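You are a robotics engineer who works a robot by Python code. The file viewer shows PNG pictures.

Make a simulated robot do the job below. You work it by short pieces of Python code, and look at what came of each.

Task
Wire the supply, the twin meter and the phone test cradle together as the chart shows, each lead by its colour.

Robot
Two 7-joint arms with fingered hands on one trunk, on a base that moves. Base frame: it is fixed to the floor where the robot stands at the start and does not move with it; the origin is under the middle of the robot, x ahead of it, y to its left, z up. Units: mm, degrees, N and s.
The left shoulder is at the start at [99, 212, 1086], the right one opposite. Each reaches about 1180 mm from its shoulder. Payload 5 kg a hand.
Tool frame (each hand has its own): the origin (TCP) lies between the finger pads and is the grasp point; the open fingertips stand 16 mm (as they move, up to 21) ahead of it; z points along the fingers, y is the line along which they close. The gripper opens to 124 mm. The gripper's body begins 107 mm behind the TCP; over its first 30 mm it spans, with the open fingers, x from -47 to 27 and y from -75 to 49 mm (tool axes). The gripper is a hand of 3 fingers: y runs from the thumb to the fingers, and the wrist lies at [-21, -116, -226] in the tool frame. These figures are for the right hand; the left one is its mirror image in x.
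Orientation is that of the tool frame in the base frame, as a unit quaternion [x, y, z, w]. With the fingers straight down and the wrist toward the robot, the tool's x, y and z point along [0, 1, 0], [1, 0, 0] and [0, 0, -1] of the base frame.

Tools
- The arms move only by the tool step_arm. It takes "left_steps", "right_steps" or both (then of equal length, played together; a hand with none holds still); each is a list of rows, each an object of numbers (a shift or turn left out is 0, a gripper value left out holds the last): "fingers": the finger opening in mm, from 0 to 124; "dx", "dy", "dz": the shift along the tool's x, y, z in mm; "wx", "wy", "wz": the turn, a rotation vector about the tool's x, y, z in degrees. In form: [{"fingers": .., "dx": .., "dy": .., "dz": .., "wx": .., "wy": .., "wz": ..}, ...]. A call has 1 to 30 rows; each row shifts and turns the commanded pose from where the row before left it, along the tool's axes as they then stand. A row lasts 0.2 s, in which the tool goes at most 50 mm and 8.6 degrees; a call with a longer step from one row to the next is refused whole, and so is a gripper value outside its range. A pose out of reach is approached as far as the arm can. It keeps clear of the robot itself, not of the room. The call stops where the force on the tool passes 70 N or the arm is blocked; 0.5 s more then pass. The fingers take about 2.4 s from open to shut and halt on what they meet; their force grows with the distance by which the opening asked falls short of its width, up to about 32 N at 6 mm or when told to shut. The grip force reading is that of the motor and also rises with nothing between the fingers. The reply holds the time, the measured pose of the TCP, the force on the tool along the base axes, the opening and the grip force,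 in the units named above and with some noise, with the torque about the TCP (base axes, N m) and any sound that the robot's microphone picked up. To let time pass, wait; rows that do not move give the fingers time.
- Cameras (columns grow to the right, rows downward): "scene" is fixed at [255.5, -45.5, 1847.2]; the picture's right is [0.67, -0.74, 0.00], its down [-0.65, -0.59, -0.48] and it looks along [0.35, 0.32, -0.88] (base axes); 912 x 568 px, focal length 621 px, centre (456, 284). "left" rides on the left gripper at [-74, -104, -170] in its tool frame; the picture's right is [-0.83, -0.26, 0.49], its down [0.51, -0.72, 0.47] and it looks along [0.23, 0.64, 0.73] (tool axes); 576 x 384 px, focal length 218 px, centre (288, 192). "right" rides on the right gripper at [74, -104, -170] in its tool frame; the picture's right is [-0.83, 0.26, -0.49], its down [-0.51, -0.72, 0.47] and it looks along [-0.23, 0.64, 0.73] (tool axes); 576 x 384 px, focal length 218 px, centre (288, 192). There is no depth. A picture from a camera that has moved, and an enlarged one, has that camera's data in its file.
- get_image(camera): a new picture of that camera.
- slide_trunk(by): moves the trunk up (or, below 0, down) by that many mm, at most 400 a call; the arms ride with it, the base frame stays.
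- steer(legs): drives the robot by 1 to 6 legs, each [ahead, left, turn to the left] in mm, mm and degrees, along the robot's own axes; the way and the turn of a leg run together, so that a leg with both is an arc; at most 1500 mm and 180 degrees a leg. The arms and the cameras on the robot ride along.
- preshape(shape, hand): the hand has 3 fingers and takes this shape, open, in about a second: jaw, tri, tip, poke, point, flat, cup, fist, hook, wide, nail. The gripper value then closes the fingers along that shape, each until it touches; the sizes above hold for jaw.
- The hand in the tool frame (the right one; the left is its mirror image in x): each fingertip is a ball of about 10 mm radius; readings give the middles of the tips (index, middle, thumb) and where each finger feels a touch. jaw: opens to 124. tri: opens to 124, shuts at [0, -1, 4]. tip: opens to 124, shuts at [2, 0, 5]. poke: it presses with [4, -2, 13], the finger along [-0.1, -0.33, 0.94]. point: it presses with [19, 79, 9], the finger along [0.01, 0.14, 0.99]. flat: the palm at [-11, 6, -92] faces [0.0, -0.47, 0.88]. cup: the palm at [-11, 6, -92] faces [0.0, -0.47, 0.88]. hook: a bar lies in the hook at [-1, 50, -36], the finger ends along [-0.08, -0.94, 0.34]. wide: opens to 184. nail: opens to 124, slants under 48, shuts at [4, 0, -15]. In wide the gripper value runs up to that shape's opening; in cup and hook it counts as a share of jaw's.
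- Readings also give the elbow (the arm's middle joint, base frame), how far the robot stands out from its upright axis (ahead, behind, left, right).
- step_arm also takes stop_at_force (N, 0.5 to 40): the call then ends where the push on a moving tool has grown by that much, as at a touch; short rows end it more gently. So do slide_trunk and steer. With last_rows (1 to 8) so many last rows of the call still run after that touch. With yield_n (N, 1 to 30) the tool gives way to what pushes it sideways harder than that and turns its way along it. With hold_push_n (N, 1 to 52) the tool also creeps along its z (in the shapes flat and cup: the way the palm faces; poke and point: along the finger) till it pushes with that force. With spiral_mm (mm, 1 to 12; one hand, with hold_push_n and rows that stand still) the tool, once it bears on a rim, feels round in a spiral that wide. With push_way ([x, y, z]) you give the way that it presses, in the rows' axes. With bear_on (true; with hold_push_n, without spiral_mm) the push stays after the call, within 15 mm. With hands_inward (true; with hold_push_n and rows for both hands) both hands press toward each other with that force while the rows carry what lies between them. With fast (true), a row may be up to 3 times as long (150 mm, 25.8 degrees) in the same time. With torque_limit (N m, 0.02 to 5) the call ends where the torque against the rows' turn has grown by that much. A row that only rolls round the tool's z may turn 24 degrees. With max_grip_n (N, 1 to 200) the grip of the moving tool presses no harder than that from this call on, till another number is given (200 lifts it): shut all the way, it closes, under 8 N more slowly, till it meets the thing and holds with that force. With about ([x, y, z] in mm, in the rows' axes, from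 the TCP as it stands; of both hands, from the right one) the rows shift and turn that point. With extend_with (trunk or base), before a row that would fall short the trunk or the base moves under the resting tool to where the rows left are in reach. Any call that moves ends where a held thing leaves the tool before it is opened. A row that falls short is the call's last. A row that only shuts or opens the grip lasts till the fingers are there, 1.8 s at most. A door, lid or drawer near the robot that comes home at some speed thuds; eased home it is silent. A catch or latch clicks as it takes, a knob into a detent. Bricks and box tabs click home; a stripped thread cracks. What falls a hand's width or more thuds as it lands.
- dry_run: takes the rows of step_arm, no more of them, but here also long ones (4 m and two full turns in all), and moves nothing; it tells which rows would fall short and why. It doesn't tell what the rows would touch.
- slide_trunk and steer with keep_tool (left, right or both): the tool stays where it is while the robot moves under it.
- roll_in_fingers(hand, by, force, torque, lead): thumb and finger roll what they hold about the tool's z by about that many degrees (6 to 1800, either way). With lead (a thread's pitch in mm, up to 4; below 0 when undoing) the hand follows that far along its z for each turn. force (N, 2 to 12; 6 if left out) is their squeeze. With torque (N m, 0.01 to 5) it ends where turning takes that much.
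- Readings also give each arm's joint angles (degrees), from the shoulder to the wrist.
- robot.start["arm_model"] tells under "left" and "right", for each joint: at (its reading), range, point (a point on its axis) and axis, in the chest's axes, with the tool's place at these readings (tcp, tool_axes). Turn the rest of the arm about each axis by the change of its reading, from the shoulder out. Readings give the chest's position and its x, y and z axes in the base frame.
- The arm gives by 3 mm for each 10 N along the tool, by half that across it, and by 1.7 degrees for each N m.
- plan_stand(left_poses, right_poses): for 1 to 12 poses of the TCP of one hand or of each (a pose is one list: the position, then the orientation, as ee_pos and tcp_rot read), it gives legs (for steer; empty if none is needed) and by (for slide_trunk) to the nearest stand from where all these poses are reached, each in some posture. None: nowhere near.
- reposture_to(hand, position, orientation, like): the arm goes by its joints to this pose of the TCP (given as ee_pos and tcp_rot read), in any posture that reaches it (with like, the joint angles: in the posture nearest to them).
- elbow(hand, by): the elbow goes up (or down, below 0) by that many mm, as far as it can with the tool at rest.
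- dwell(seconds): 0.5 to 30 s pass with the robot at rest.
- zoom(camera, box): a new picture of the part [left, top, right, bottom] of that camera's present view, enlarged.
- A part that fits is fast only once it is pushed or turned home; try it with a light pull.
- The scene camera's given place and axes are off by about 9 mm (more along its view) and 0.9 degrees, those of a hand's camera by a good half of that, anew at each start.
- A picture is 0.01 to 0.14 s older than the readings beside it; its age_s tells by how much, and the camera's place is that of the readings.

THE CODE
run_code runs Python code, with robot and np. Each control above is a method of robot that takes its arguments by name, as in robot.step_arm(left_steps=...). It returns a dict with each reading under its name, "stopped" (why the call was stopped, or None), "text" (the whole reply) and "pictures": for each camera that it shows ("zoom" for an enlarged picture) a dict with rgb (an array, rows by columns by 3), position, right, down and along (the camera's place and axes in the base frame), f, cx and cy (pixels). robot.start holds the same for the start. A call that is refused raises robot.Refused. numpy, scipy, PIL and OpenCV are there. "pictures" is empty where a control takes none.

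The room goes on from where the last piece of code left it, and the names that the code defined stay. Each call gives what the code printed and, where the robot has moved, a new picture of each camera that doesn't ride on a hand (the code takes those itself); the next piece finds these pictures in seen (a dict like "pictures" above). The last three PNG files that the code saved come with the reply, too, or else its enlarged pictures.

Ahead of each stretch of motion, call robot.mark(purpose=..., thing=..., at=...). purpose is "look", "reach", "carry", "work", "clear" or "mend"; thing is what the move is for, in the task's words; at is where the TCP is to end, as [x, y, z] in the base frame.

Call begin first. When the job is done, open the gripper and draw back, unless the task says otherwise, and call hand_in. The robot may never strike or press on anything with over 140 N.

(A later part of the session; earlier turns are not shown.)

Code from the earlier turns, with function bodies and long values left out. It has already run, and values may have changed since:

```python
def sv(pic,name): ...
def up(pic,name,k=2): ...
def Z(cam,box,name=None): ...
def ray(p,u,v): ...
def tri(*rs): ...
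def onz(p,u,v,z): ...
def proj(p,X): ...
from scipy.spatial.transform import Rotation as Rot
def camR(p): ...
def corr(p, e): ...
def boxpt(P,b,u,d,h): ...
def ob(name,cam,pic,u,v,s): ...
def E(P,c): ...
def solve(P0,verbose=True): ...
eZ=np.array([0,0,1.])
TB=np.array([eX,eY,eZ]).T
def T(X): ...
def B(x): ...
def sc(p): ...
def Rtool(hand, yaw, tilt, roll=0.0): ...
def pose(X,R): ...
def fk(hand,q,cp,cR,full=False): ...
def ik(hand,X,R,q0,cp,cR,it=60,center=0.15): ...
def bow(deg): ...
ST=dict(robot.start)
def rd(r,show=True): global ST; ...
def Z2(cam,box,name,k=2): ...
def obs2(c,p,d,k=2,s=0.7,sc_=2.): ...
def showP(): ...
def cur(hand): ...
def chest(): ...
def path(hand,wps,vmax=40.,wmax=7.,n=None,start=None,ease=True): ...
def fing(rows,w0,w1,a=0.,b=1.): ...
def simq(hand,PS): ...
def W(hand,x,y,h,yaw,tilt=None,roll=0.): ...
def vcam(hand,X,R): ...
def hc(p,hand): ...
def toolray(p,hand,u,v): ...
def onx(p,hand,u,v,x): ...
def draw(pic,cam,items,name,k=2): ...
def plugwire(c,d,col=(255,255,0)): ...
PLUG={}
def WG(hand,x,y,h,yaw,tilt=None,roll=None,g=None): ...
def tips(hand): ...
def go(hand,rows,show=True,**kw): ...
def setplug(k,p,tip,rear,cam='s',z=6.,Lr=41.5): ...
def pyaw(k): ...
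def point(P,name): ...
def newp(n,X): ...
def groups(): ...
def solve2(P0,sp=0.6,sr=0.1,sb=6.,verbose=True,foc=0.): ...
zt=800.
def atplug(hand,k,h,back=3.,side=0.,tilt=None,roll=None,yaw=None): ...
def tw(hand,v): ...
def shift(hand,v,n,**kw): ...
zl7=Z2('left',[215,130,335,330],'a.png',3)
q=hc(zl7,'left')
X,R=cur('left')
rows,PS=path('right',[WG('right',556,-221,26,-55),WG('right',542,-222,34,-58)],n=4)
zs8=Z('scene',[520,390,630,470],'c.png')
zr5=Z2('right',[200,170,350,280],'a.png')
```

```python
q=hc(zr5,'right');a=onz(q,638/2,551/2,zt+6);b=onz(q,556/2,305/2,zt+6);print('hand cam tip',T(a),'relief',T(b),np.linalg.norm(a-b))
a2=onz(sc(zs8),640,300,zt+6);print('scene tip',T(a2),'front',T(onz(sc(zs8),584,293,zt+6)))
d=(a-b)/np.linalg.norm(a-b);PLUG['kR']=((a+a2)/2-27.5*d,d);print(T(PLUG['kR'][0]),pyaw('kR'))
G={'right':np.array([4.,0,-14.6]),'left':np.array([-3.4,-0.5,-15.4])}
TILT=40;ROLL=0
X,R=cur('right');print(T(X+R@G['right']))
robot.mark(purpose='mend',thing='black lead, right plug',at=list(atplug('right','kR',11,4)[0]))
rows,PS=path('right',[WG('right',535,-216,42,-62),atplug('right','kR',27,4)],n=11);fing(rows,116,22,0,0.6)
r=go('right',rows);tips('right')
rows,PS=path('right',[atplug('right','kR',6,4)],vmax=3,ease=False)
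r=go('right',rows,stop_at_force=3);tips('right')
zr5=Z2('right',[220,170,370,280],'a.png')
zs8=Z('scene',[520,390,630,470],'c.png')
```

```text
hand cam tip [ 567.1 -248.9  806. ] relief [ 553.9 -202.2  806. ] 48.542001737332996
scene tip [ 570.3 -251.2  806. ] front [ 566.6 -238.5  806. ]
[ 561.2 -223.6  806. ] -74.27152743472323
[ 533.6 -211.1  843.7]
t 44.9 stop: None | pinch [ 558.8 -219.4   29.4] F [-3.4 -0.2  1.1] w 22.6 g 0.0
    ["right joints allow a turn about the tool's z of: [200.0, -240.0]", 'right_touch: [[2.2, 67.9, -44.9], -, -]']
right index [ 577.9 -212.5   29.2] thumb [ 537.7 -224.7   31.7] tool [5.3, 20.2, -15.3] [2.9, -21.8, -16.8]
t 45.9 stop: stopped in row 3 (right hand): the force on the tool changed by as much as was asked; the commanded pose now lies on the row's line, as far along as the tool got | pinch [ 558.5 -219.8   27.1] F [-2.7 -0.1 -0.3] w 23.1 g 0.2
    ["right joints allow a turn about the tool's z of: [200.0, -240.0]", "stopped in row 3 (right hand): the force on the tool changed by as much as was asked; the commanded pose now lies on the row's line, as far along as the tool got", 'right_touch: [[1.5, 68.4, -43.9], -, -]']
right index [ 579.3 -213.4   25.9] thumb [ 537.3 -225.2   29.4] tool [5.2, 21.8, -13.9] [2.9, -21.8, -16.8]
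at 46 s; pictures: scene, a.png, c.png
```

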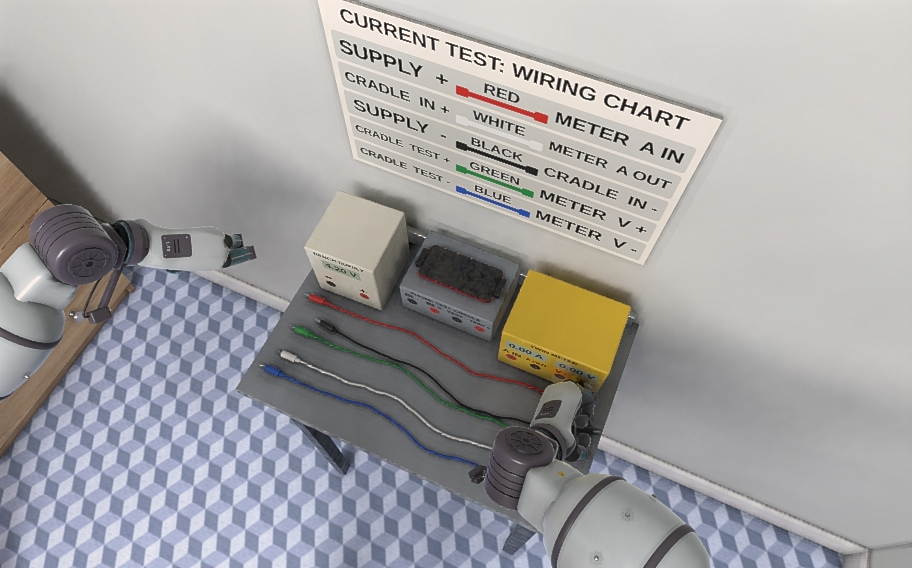

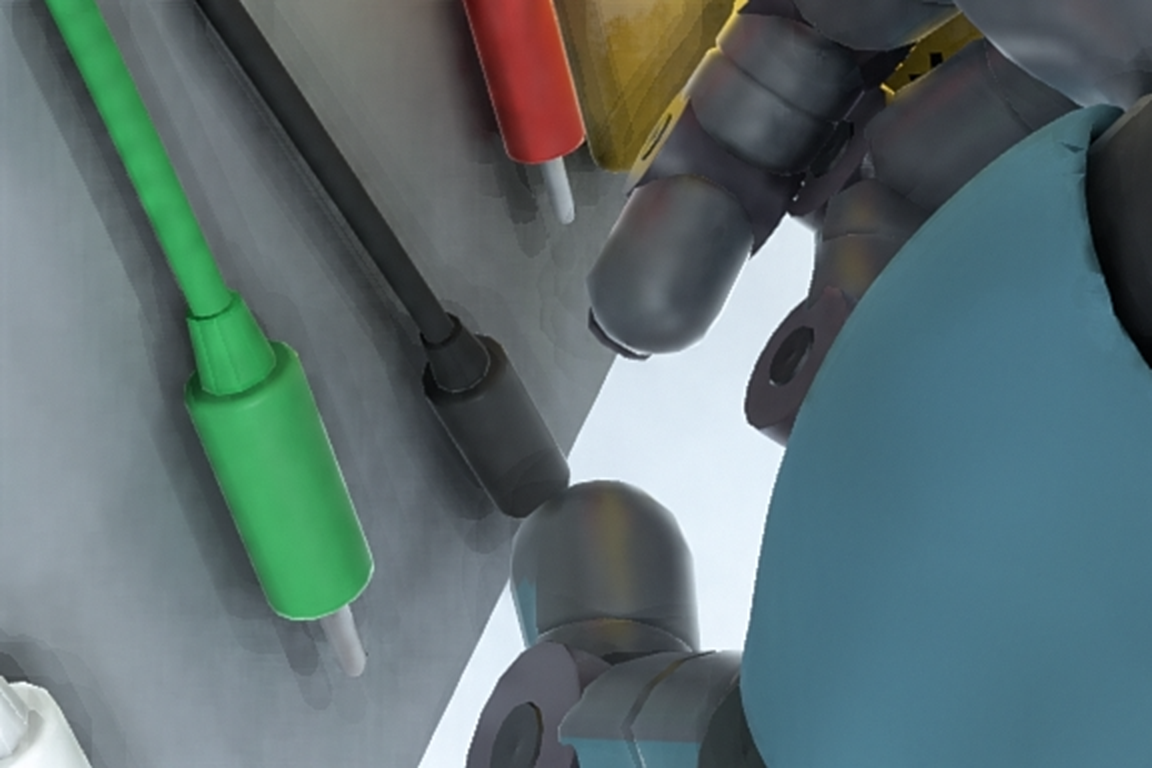

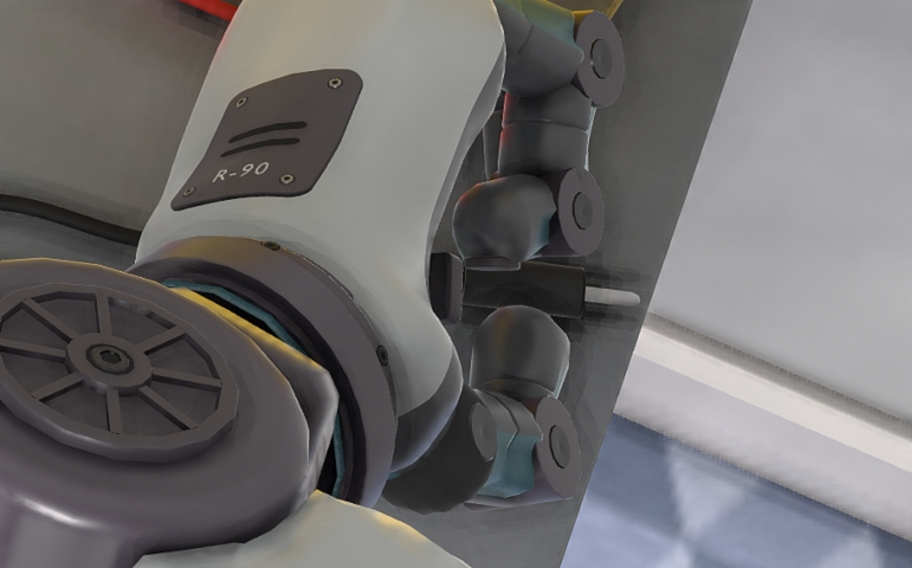

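```python
X,R=cur('right');tp=X+R@np.array([1.5,68.4,-43.9]);print('touch',T(tp))
q=hc(zr5,'right')
print('relief end',T(onz(q,438/2,328/2,zt+6)),'rear',T(onz(q,463/2,368/2,zt+6)),'red tip',T(onz(q,567/2,221/2,zt+6)),T(PLUG['rR'][0]+27.5*PLUG['rR'][1]),'green tip',T(onz(q,355/2,674/2,zt+6)),T(PLUG['gR'][0]+27.5*PLUG['gR'][1]))
robot.mark(purpose='mend',thing='black lead, right plug',at=list(WG('right',555.5,-219,11,-67)[0]))
rows,PS=path('right',[WG('right',555.5,-219,23,-67),WG('right',555.5,-219,6,-67)],vmax=3,wmax=4,ease=False)
for w in rows: w['fingers']=19
r=go('right',rows,stop_at_force=4);tips('right')
zr5=Z2('right',[220,170,370,280],'a.png')
zs8=Z('scene',[520,390,630,470],'c.png')
```

```text
touch [ 619.5 -184.9  851.4]
relief end [ 555.6 -201.9  806. ] rear [ 558.3 -210.3  806. ] red tip [ 598.6 -213.7  806. ] [ 598.9 -214.6  806. ] green tip [ 517.6 -221.7  806. ] [ 518.1 -222.2  806. ]
t 47.7 stop: stopped in row 6 (right hand): the force on the tool changed by as much as was asked; the commanded pose now lies on the row's line, as far along as the tool got | pinch [ 557.1 -217.4   16.9] F [-1.3  0.5  1.4] w 19.5 g 0.0
    ["right joints allow a turn about the tool's z of: [210.0, -240.0]", "stopped in row 6 (right hand): the force on the tool changed by as much as was asked; the commanded pose now lies on the row's line, as far along as the tool got", 'right_touch: [[7.2, 42.0, -16.0], -, -]']
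right index [ 575.8 -209.7   15.2] thumb [ 538.8 -224.5   19.4] tool [5.0, 20.2, -13.2] [2.7, -19.6, -16.8]
at 48 s; pictures: scene, a.png, c.png
```

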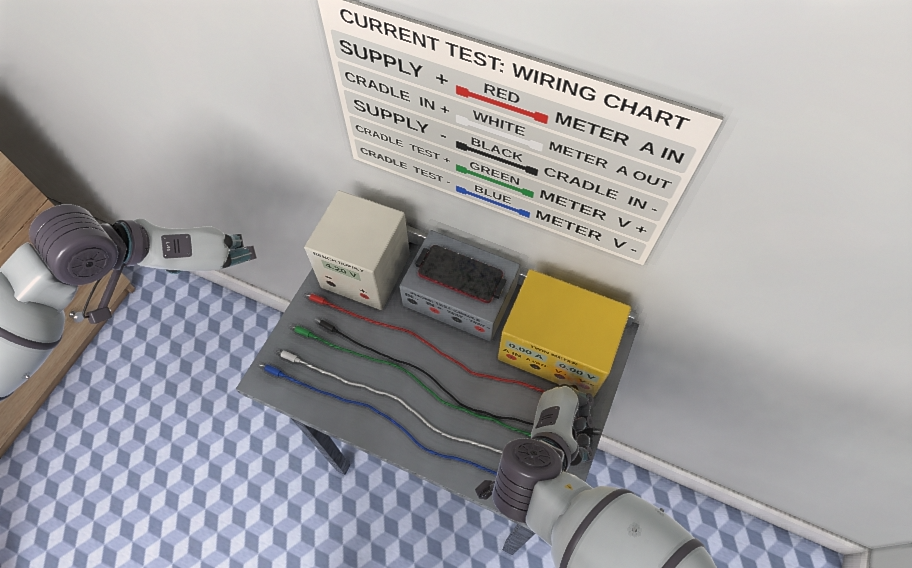

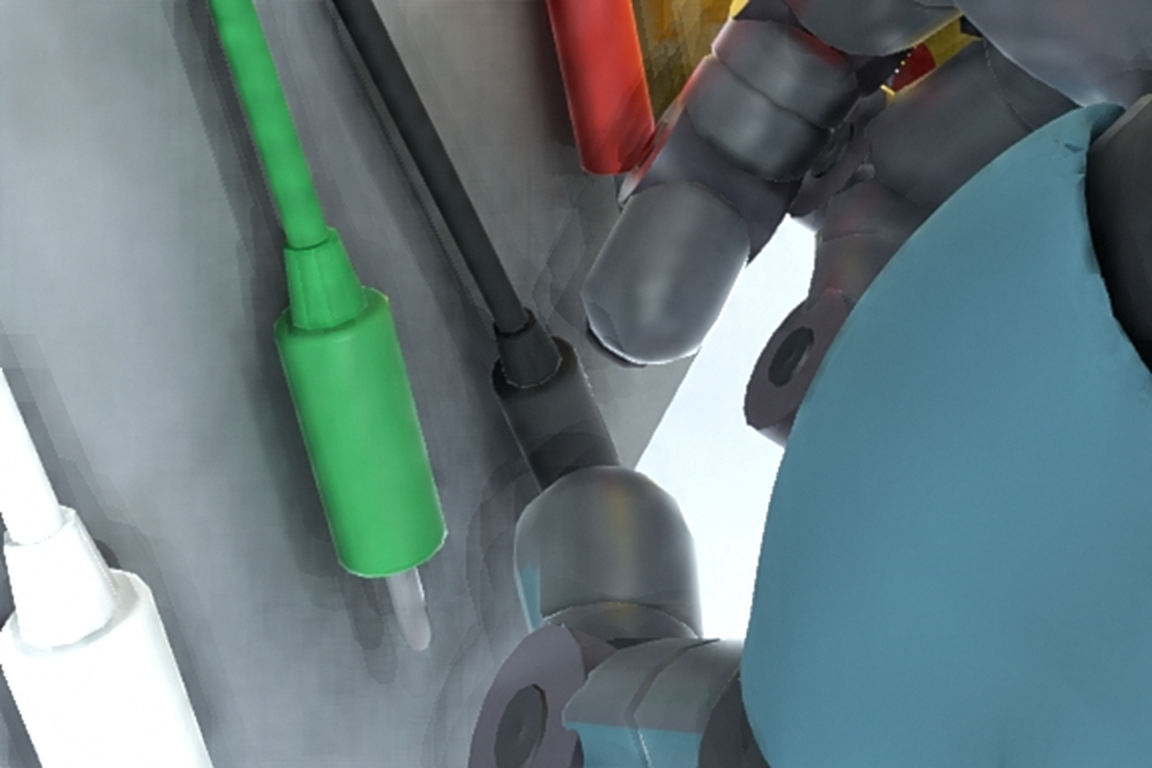

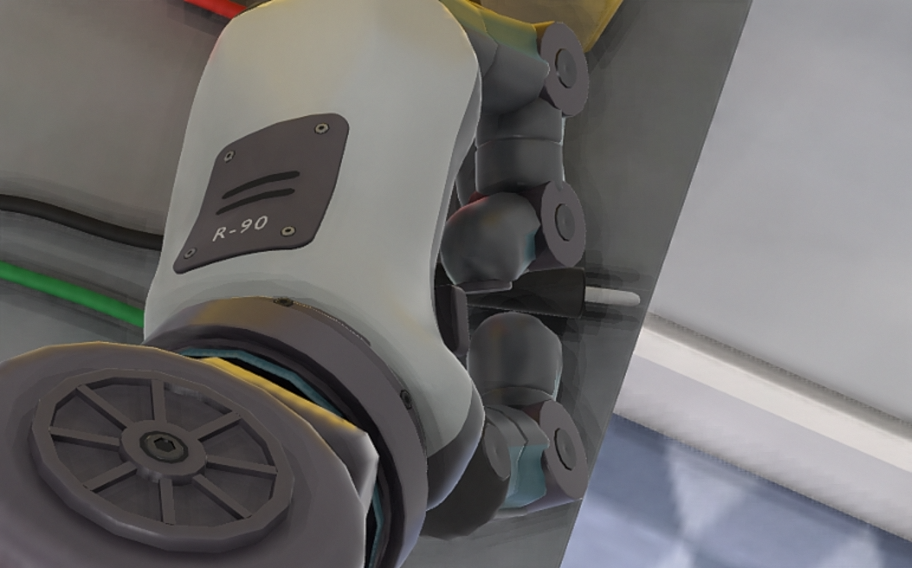

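```python
rows,PS=path('right',[WG('right',549,-221,17.5,-64,roll=2),WG('right',549,-221,6,-64,roll=2)],vmax=3,wmax=4,ease=False)
for w in rows: w['fingers']=19
r=go('right',rows,stop_at_force=4);tips('right')
zr5=Z2('right',[220,170,370,280],'a.png')
zs8=Z('scene',[520,390,630,470],'c.png')
```

```text
t 49.9 stop: stopped in row 7 (right hand): the force on the tool changed by as much as was asked; the commanded pose now lies on the row's line, as far along as the tool got | pinch [ 547.6 -221.9   11.9] F [-0.5  0.3  1.8] w 19.7 g 0.1
    ["right joints allow a turn about the tool's z of: [70.0, -240.0]", "stopped in row 7 (right hand): the force on the tool changed by as much as was asked; the commanded pose now lies on the row's line, as far along as the tool got", 'right_touch: [[10.1, 13.6, -5.1], -, -]']
right index [ 564.  -212.9   11.9] thumb [ 529.7 -230.1   13.9] tool [5.0, 18.7, -14.8] [2.7, -19.6, -16.8]
at 50 s; pictures: scene, a.png, c.png
```

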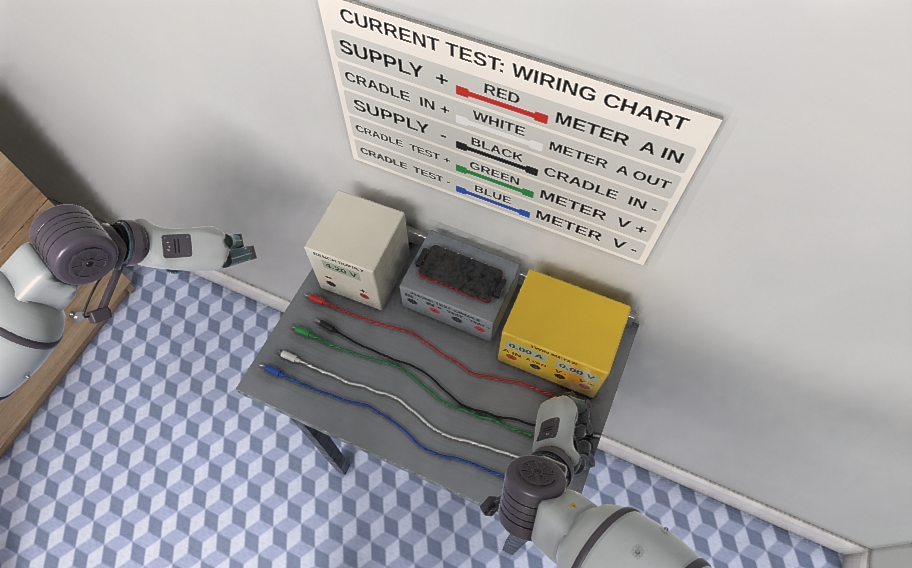

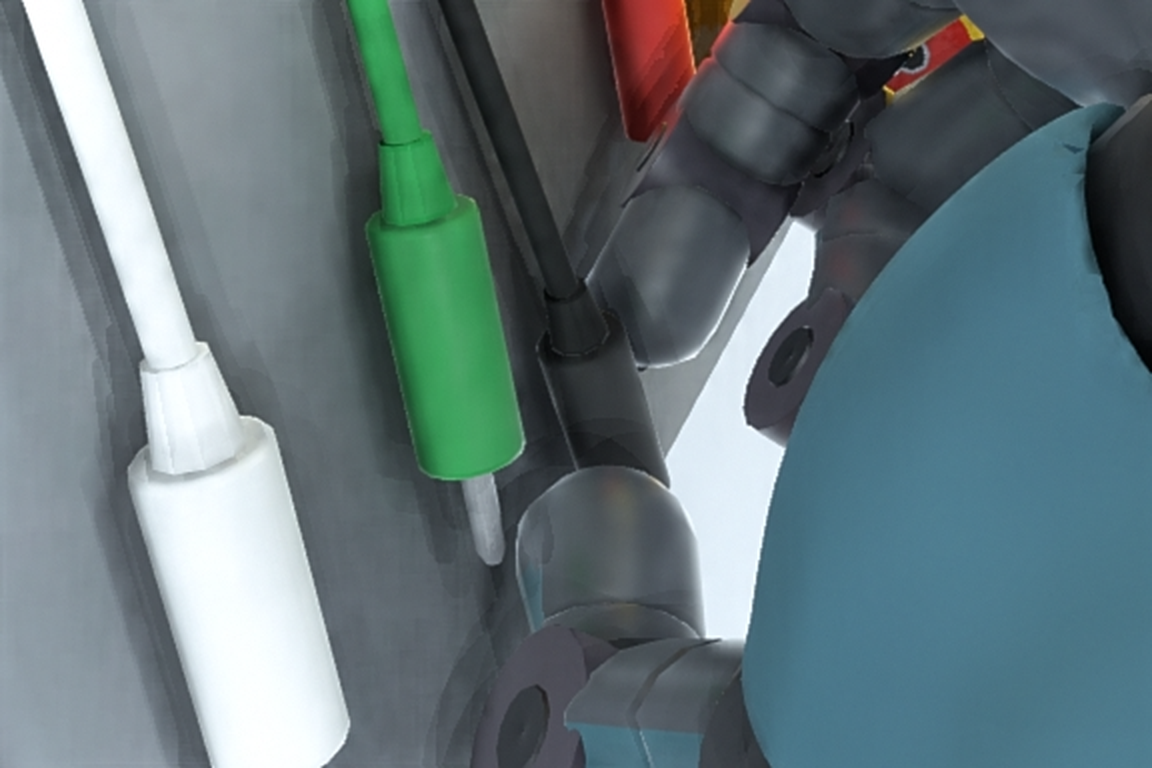

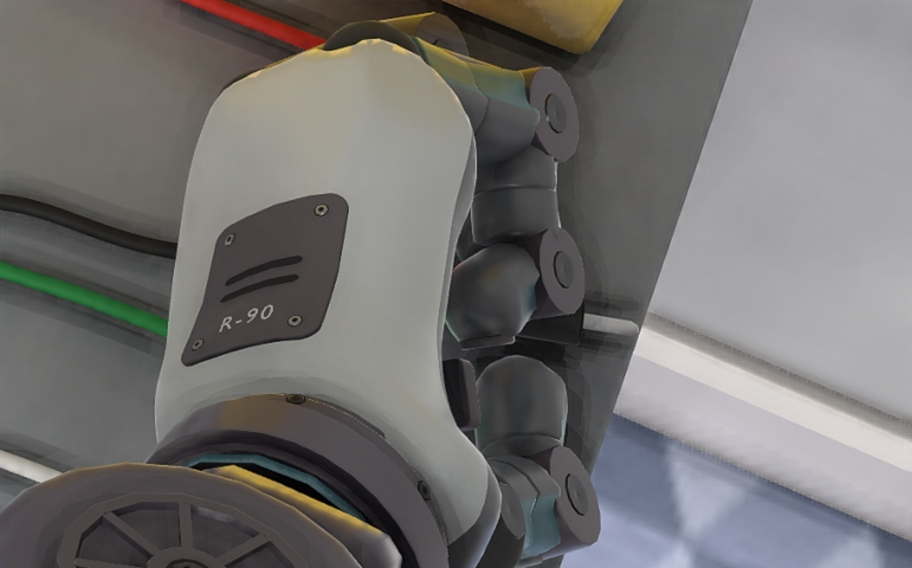

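```python
rows,PS=path('right',[WG('right',547.5,-222,11.0,-68,roll=5)],n=2)
for w in rows: w['fingers']=19
r=go('right',rows+[{'fingers':19},{'fingers':19},{'fingers':0},{'fingers':0},{'fingers':0}],max_grip_n=5,hold_push_n=3,push_way=tw('right',-eZ));tips('right')
zr5=Z2('right',[240,190,350,270],'a.png')
zs8=Z('scene',[540,405,620,460],'c.png')
```

```text
t 52.0 stop: None | pinch [ 549.7 -221.2   11. ] F [ 0.7 -0.4  2.7] w 8.5 g 4.7
    ["right joints allow a turn about the tool's z of: [200.0, -250.0]", 'right_mean force: [0.51, 0.06, 3.32]', 'right_touch: [[9.1, 4.7, -9.5], -, [3.2, -7.2, -10.0]]']
right index [ 560.2 -214.6   11.9] thumb [ 534.7 -225.6   13.1] tool [5.8, 12.2, -15.8] [2.9, -15.3, -18.3]
at 52 s; pictures: scene, a.png, c.png
```

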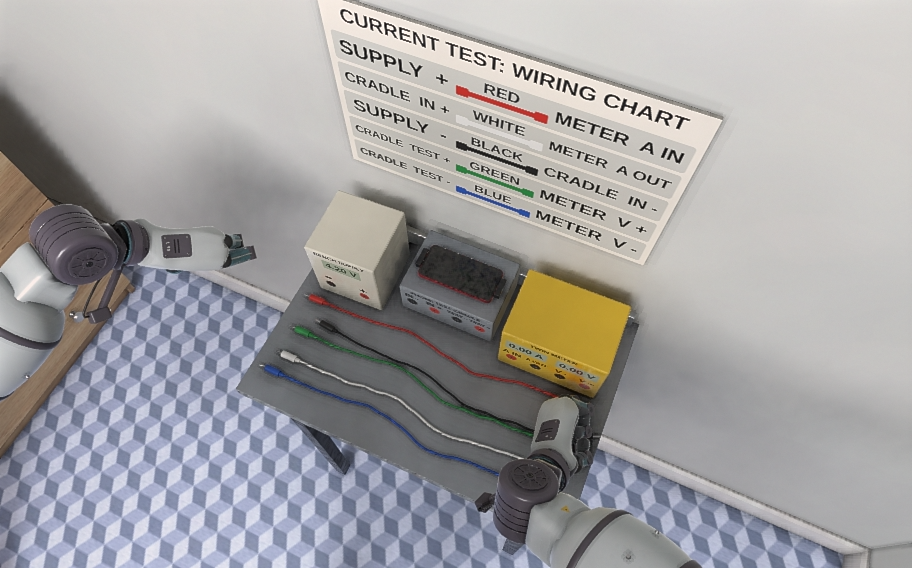

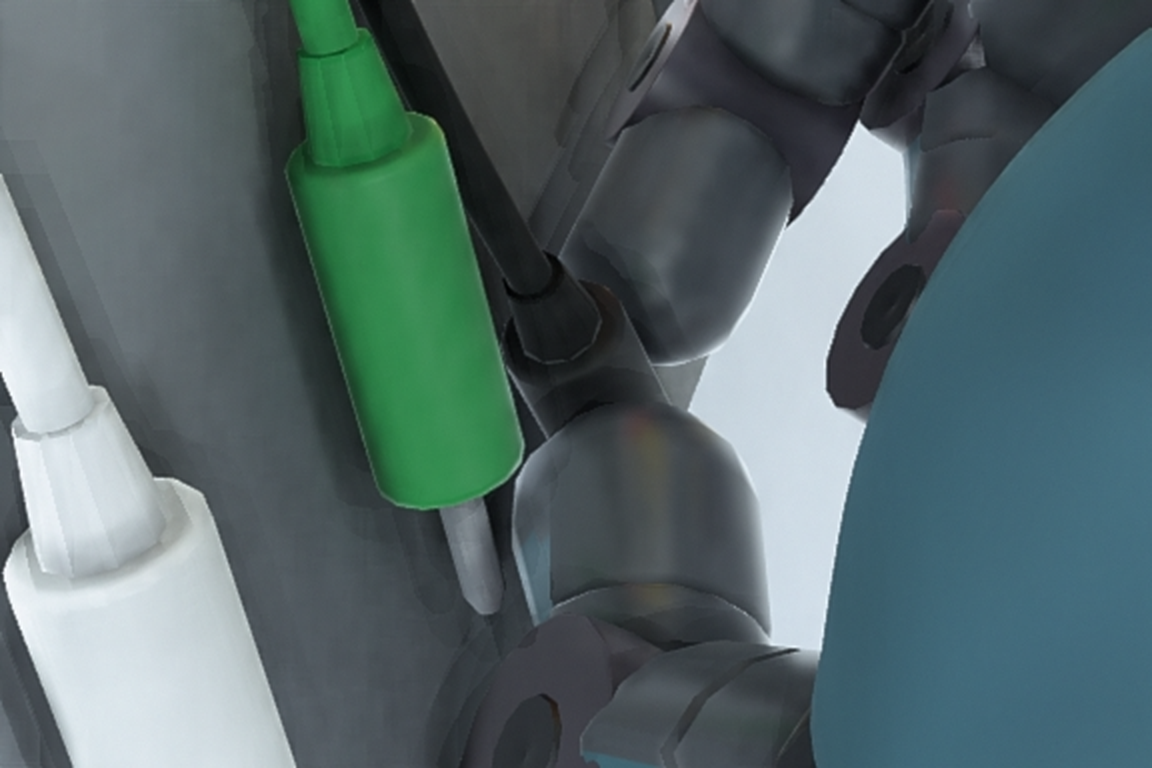

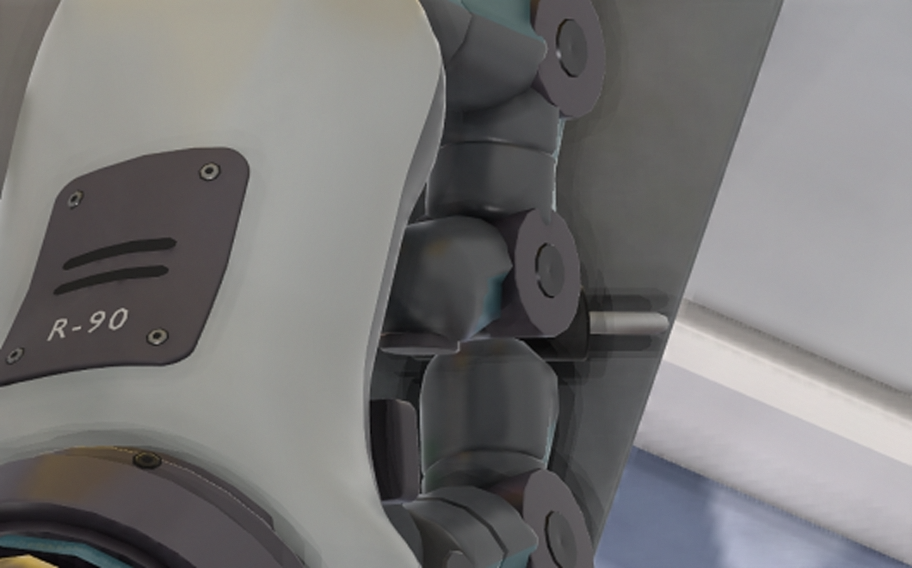

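```python
robot.mark(purpose='carry',thing='black lead, right plug',at=list(cur('right')[0]+[0,0,24]))
r=go('right',shift('right',[0,0,24],3));tips('right')
zr5=Z2('right',[240,190,350,270],'a.png')
zs8=Z('scene',[540,405,620,460],'c.png')
```

```text
t 53.6 stop: stopped in row 3 (right hand): the held thing left the tool; the commanded pose is now the measured one | pinch [ 549.4 -222.1   34.8] F [0.1 0.6 0. ] w 0.2 g 3.7
    ["right joints allow a turn about the tool's z of: [210.0, -250.0]", 'stopped in row 3 (right hand): the held thing left the tool; the commanded pose is now the measured one']
right index [ 556.8 -218.1   32.7] thumb [ 539.7 -225.9   36. ] tool [6.6, 8.2, -13.0] [2.8, -10.2, -16.3]
at 54 s; pictures: scene, a.png, c.png
```

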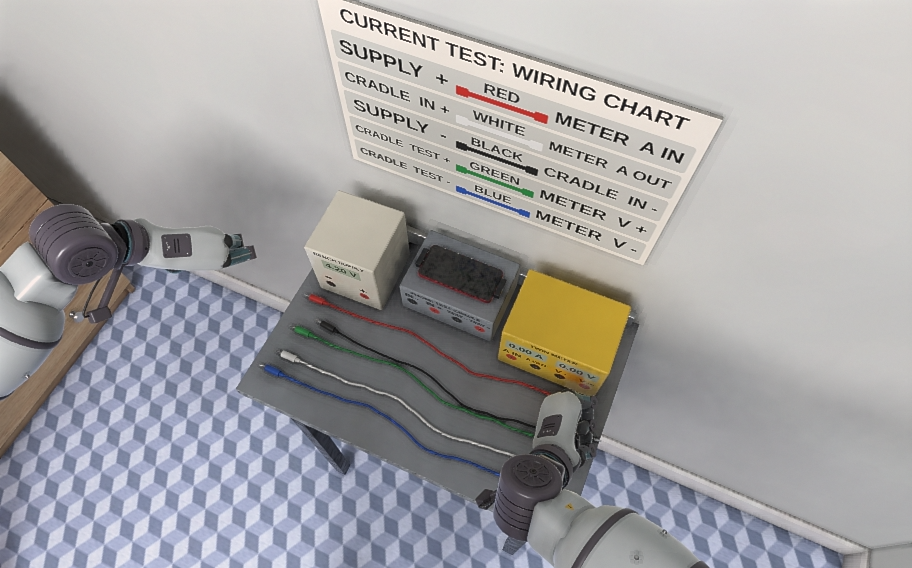

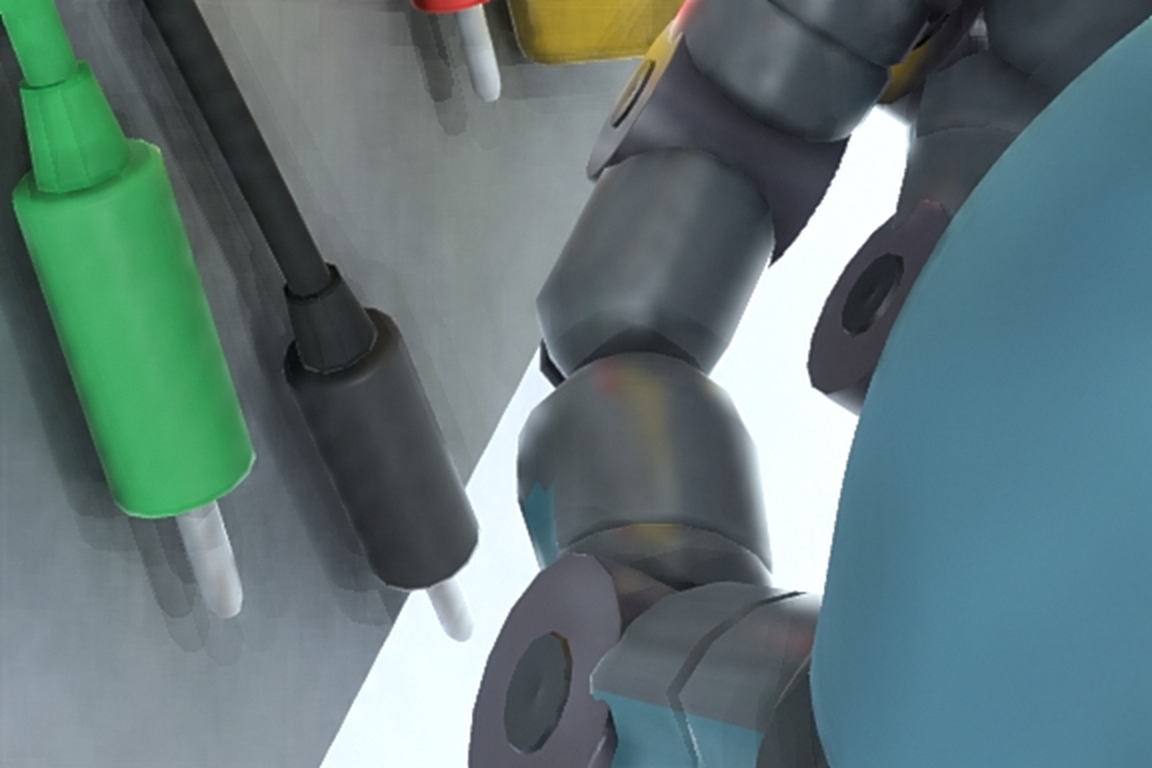

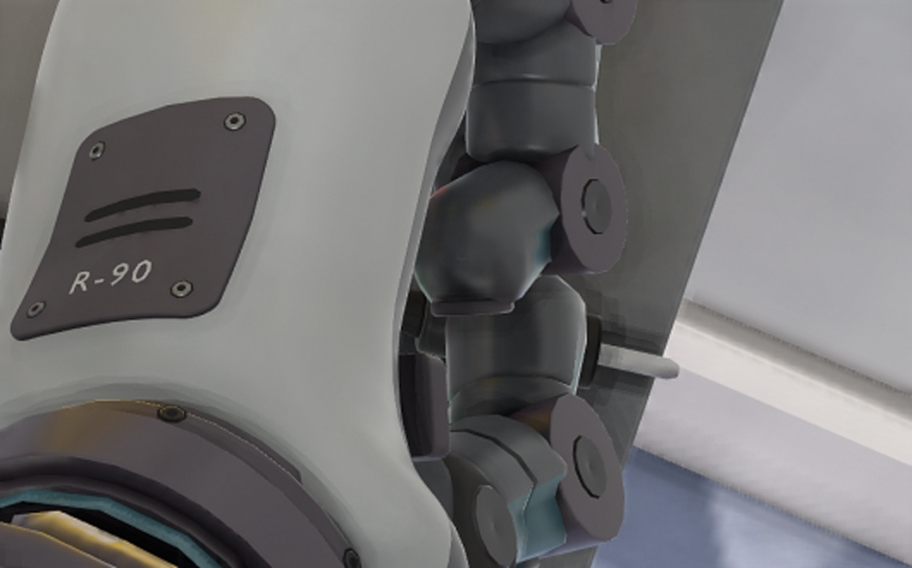

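```python
def RI(hand,yaw,tilt=6.,roll=0.):
    # pin on the index side: right hand +x, left hand -x; roll leans toward the thumb side
    a=np.radians(yaw);p=np.array([np.cos(a),np.sin(a),0]);l=np.array([-np.sin(a),np.cos(a),0])
    t=np.radians(tilt);z=p*np.sin(t)-eZ*np.cos(t)
    y=-l if hand=='right' else l
    R=np.array([np.cross(y,z),y,z]).T
    R=Rot.from_rotvec(p*np.radians(roll)*(-1 if hand=='right' else 1)).as_matrix()@R
    return TB@R
print(TB.T@RI('right',0,0,15)@[0,0,-1],TB.T@RI('right',0,0,0))
cp,cR=chest();print(T(cp))
def chain(hand,seq,cp,cR,q=None):
    q=np.array(ST[hand+'_joint angles']) if q is None else q
    for x,y,h,yaw in seq:
        q,e,m,pts=ik(hand,B([x,y,zt+h-15]),RI(hand,yaw),q,cp,cR,it=70)
        print(hand,x,y,yaw,q.round(0),'err',round(e),'marg',round(m),'elbow',T(pts[3]).round(0),'wrist',T(pts[5]).round(0))
for dy in (0,250):
    print('base shift',dy)
    chain('right',[(500,100,100,90),(446,312,10,90),(540,300,10,90),(580,290,40,45),(605,288,40,0),(630,136,40,0),(630,4,40,0),(605,-198,40,0)],cp+B([0,dy,0]),cR)
```

```text
[-0.   0.3  1. ] [[ 1. -0.  0.]
 [ 0. -1.  0.]
 [ 0.  0. -1.]]
[ -88.7   48.9 1323.8]
base shift 0
right 500 100 90 [ 77.  31. -82. 117.  26. -84.  86.] err 0 marg 27 elbow [ 298. -379. 1096.] wrist [ 384.   55. 1107.]
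right 446 312 90 [ 66.   6. -83.  98.  11. -89.  88.] err 0 marg 26 elbow [ 285. -173.  993.] wrist [ 330.  267. 1017.]
right 540 300 90 [ 68.   5. -79.  88.  14. -81.  81.] err 0 marg 28 elbow [ 301. -170. 1011.] wrist [ 424.  255. 1017.]
right 580 290 45 [  71.   -6.  -74.   73.   11. -106.  113.] err 0 marg 9 elbow [ 308.  -73. 1033.] wrist [ 466.  340. 1047.]
right 605 288 0 [  78.  -21.  -72.   40.   25. -114.  146.] err 0 marg 1 elbow [ 309.   43. 1105.] wrist [ 560.  404. 1047.]
right 630 136 0 [  86.    0.  -88.   64.   47. -112.  154.] err 0 marg 3 elbow [ 371. -128. 1128.] wrist [ 585.  252. 1047.]
right 630 4 0 [  90.   16.  -95.   78.   54. -108.  157.] err 0 marg 7 elbow [ 376. -254. 1161.] wrist [ 585.  120. 1047.]
right 605 -198 0 [  85.   38.  -90.   92.   46. -106.  149.] err 0 marg 9 elbow [ 301. -424. 1158.] wrist [ 560.  -82. 1047.]
base shift 250
right 500 100 90 [ 72.  61. -76. 123.  32. -64.  73.] err 0 marg 21 elbow [ 147. -314. 1167.] wrist [ 384.   55. 1107.]
right 446 312 90 [ 59.  35. -76. 119.  12. -81.  81.] err 0 marg 25 elbow [ 206. -158. 1010.] wrist [ 330.  267. 1017.]
right 540 300 90 [ 62.  33. -71. 108.  18. -74.  73.] err 0 marg 36 elbow [ 229. -142. 1019.] wrist [ 424.  255. 1017.]
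right 580 290 45 [  62.   21.  -65.   99.   10. -105.  104.] err 0 marg 10 elbow [260. -48. 994.] wrist [ 466.  340. 1047.]
right 605 288 0 [  55.   -1.  -40.   80.  -15. -115.  117.] err 74 marg 0 elbow [233. 124. 946.] wrist [ 559.  406. 1050.]
right 630 136 0 [  45.  -13.   -4.   85.  -50. -106.   85.] err 0 marg 9 elbow [166. 200. 914.] wrist [ 585.  252. 1047.]
right 630 4 0 [  44.   -9.    7.   89.  -49. -100.   75.] err 0 marg 14 elbow [167. 160. 906.] wrist [ 585.  120. 1047.]
right 605 -198 0 [ 46.  -2.  23.  89. -43. -91.  60.] err 0 marg 21 elbow [177.  88. 905.] wrist [ 560.  -82. 1047.]
at 54 s; pictures: none, as the robot has not moved
```

```python
q=hc(zr5,'right');a=onz(q,460/2,638/2,zt+6);b=onz(q,311/2,288/2,zt+6);print('hand cam tip',T(a),'relief',T(b),np.linalg.norm(a-b))
a2=onz(sc(zs8),678,372,zt+6);print('scene tip',T(a2),'front',T(onz(sc(zs8),598,355,zt+6)))
d=(a-b)/np.linalg.norm(a-b);PLUG['kR']=((a+a2)/2-27.5*d,d);print(T(PLUG['kR'][0]),pyaw('kR'))
G={'right':np.array([1.2,0,4.5]),'left':np.array([-1.2,0,4.5])}
TILT=55;ROLL=5
robot.mark(purpose='mend',thing='black lead, right plug',at=list(atplug('right','kR',10,2)[0]))
rows,PS=path('right',[WG('right',536,-226,36,-74,50,3)],n=3);fing(rows,0,30)
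simq('right',PS+[atplug('right','kR',8,2)])
r=go('right',rows)
r=rd(robot.preshape(shape='tip',hand='right'),False)
rows,PS=path('right',[WG('right',536,-224,32,-76,54,5),atplug('right','kR',22,2)],n=11);fing(rows,112,16,0,0.6)
r=go('right',rows);tips('right')
zr5=Z2('right',[220,170,370,280],'a.png')
zs8=Z('scene',[540,405,620,460],'c.png')
```

```text
hand cam tip [ 555.6 -254.8  806. ] relief [ 546.8 -207.   806. ] 48.553572194164104
scene tip [ 556.5 -256.5  806. ] front [ 554.  -243.7  806. ]
[ 551.1 -228.6  806. ] -79.61260331605318
right margins [28, 28, 23, 17] q [ 78.  43. -99. 108.  -4. -98.  53.] elbow [ 251. -461. 1118.]
t 54.8 stop: None | pinch [ 535.5 -226.1   34.9] F [ 0.5 -0.4  0.7] w 26.5 g 0.0
    ["right joints allow a turn about the tool's z of: [40.0, -240.0]"]
t 58.5 stop: None | pinch [ 551.3 -225.3   23.2] F [ 0.6  0.8 -0.9] w 18.8 g 4.5
    ["right joints allow a turn about the tool's z of: [30.0, -220.0]"]
right index [ 567.7 -222.    23.8] thumb [ 530.9 -228.3   22.6] tool [2.2, 16.7, 4.8] [0.6, -20.6, 3.2]
at 58 s; pictures: scene, a.png, c.png
```

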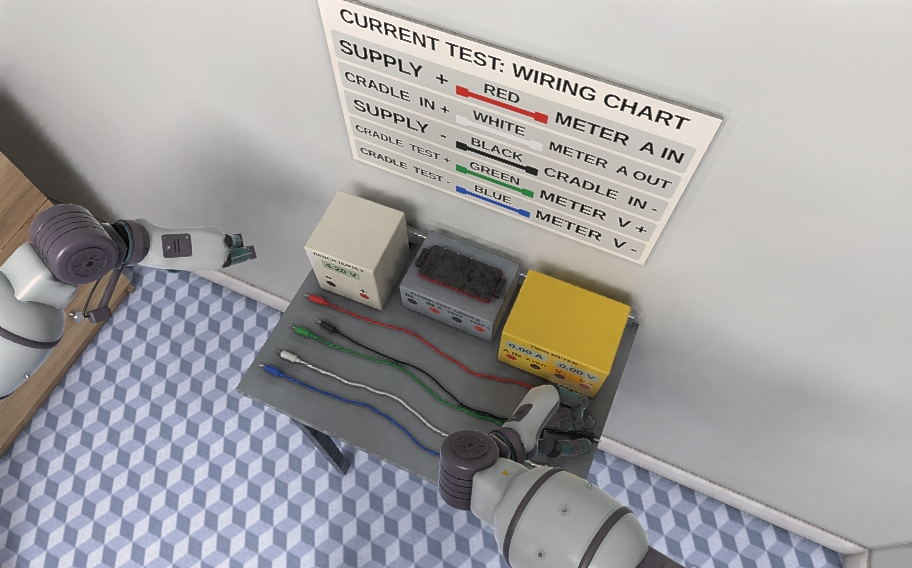

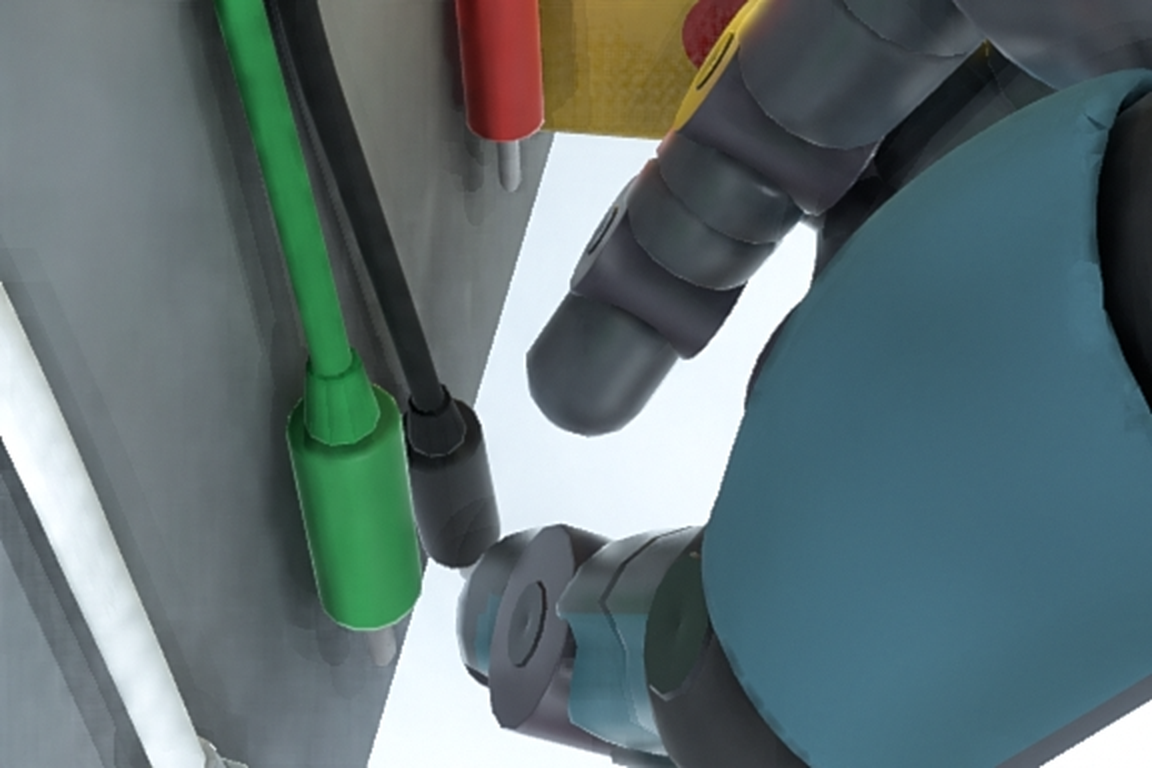

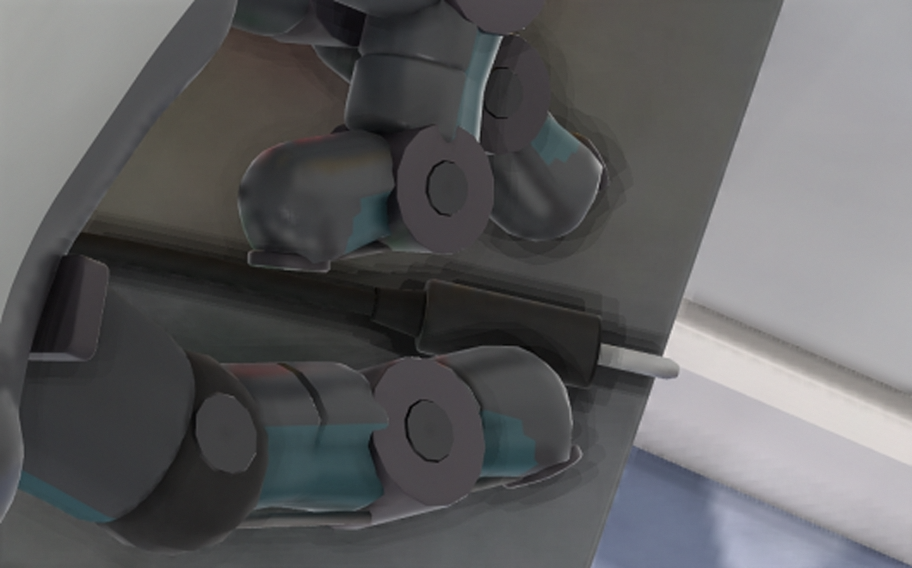

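```python
rows,PS=path('right',[WG('right',553,-226,15,-78,roll=4),WG('right',557,-226,12.5,-78,roll=4),WG('right',557,-226,2,-78,roll=4)],vmax=2.5,wmax=4,ease=False)
r=go('right',rows,stop_at_force=8);tips('right')
r=go('right',[{},{},{}],hold_push_n=8,push_way=tw('right',-eZ));tips('right')
zr5=Z2('right',[220,170,370,280],'a.png')
zs8=Z('scene',[540,405,620,460],'c.png')
```

```text
t 61.0 stop: stopped in row 10 (right hand): the force on the tool changed by as much as was asked; the commanded pose now lies on the row's line, as far along as the tool got | pinch [ 555.9 -226.7   10.5] F [ 0.6 -1.9  2.5] w 15.1 g 0.1
    ["right joints allow a turn about the tool's z of: [180.0, -220.0]", "stopped in row 10 (right hand): the force on the tool changed by as much as was asked; the commanded pose now lies on the row's line, as far along as the tool got", 'right_touch: [-, -, [3.1, -23.2, 16.8]]']
right index [ 573.6 -223.1   10.8] thumb [ 536.8 -231.4   11.2] tool [1.9, 18.0, 5.2] [-0.8, -19.6, 3.9]
t 61.9 stop: None | pinch [ 556.  -226.7   10.2] F [-0.8 -1.8  8.1] w 16.5 g 0.1
    ["right joints allow a turn about the tool's z of: [180.0, -220.0]", 'right_mean force: [0.27, -1.39, 5.98]', 'right_touch: [[5.4, 20.8, 17.0], -, [3.1, -23.0, 16.0]]']
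right index [ 573.7 -223.2   10.3] thumb [ 537.3 -230.7   11.4] tool [1.9, 18.0, 5.2] [-0.8, -19.0, 3.1]
at 62 s; pictures: scene, a.png, c.png
```

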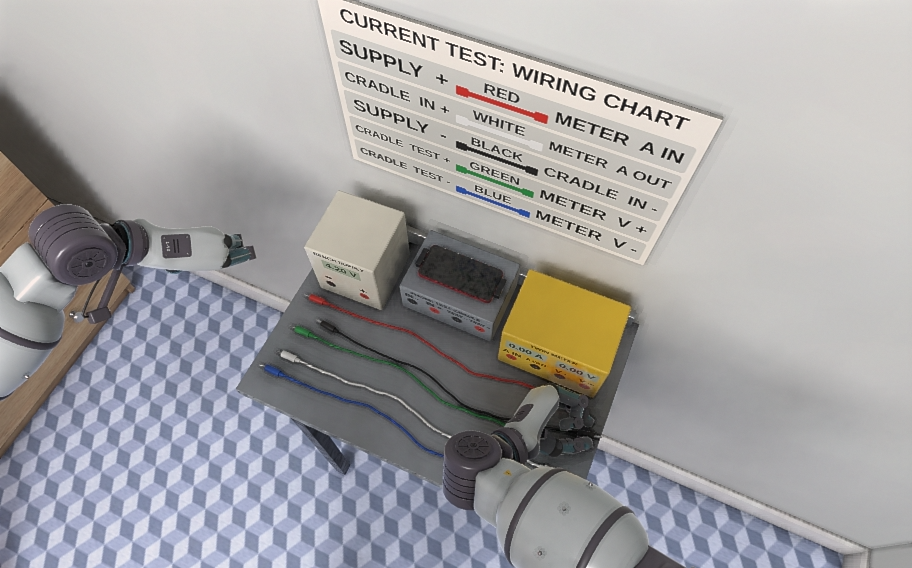

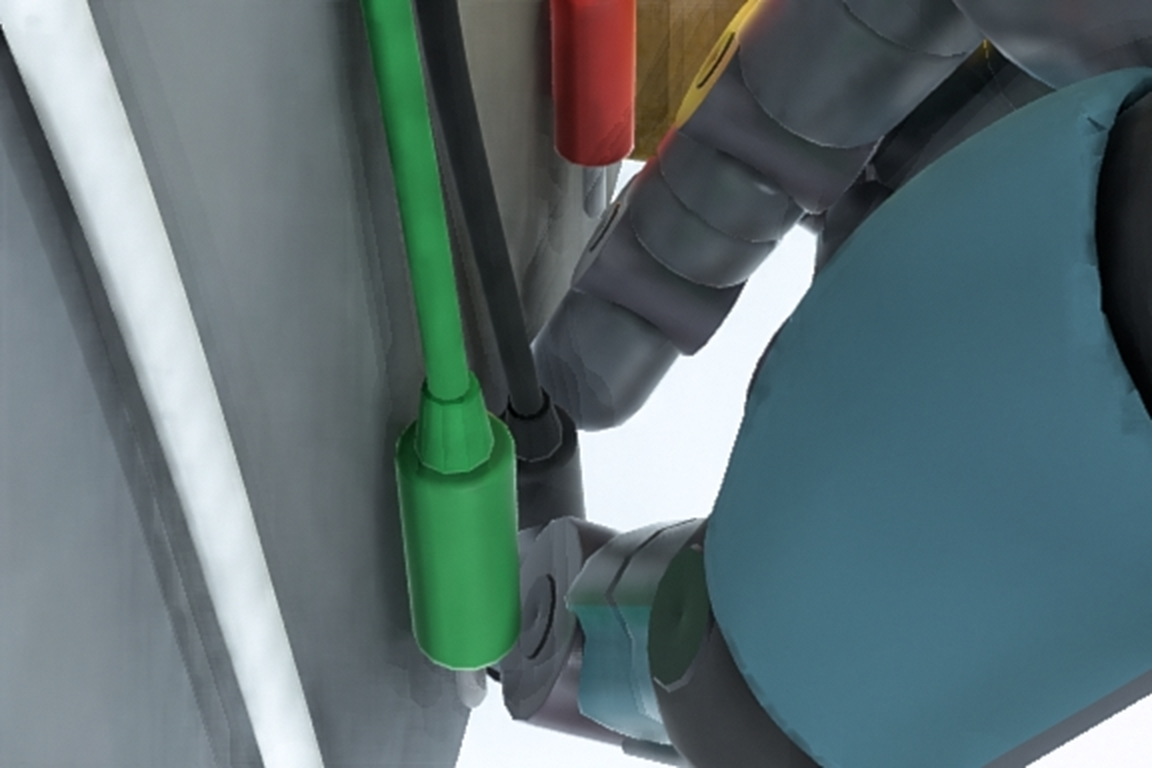

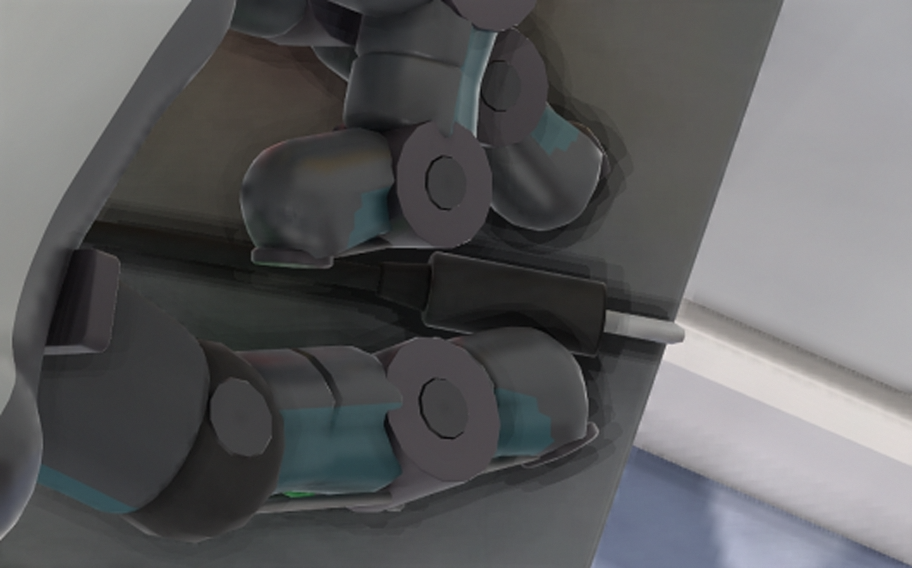

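```python
r=go('right',[{'fingers':0},{'fingers':0},{'fingers':0}],max_grip_n=6,hold_push_n=6,push_way=tw('right',-eZ));tips('right')
zs8=Z('scene',[540,405,620,460],'b.png')
robot.mark(purpose='carry',thing='black lead, right plug',at=list(cur('right')[0]+[0,0,12]))
r=go('right',shift('right',[0,0,12],2));tips('right')
zr5=Z2('right',[240,190,350,270],'a.png')
zs8=Z('scene',[540,405,620,460],'c.png')
```

```text
t 63.0 stop: None | pinch [ 556.8 -225.2   10.2] F [1.1 0.9 6.2] w 2.8 g 6.2
    ["right joints allow a turn about the tool's z of: [180.0, -220.0]", 'right_mean force: [0.84, 0.63, 6.36]', 'right_touch: [[4.3, 10.9, 12.5], -, [3.0, -5.7, 6.2]]']
right index [ 570.  -222.4    8.6] thumb [ 543.7 -227.6   13. ] tool [3.3, 13.3, 6.0] [-1.8, -13.1, 2.0]
t 64.0 stop: None | pinch [ 554.7 -227.5   18.9] F [-0.3  0.1 -1.2] w 4.5 g 3.1
    ["right joints allow a turn about the tool's z of: [180.0, -220.0]", 'right_touch: [[3.8, 5.0, 6.6], -, [3.9, -7.1, 4.5]]']
right index [ 566.1 -224.7   17.5] thumb [ 540.8 -232.2   20.1] tool [3.2, 11.6, 5.4] [-1.5, -14.5, 4.6]
at 64 s; pictures: scene, b.png, a.png, c.png
```

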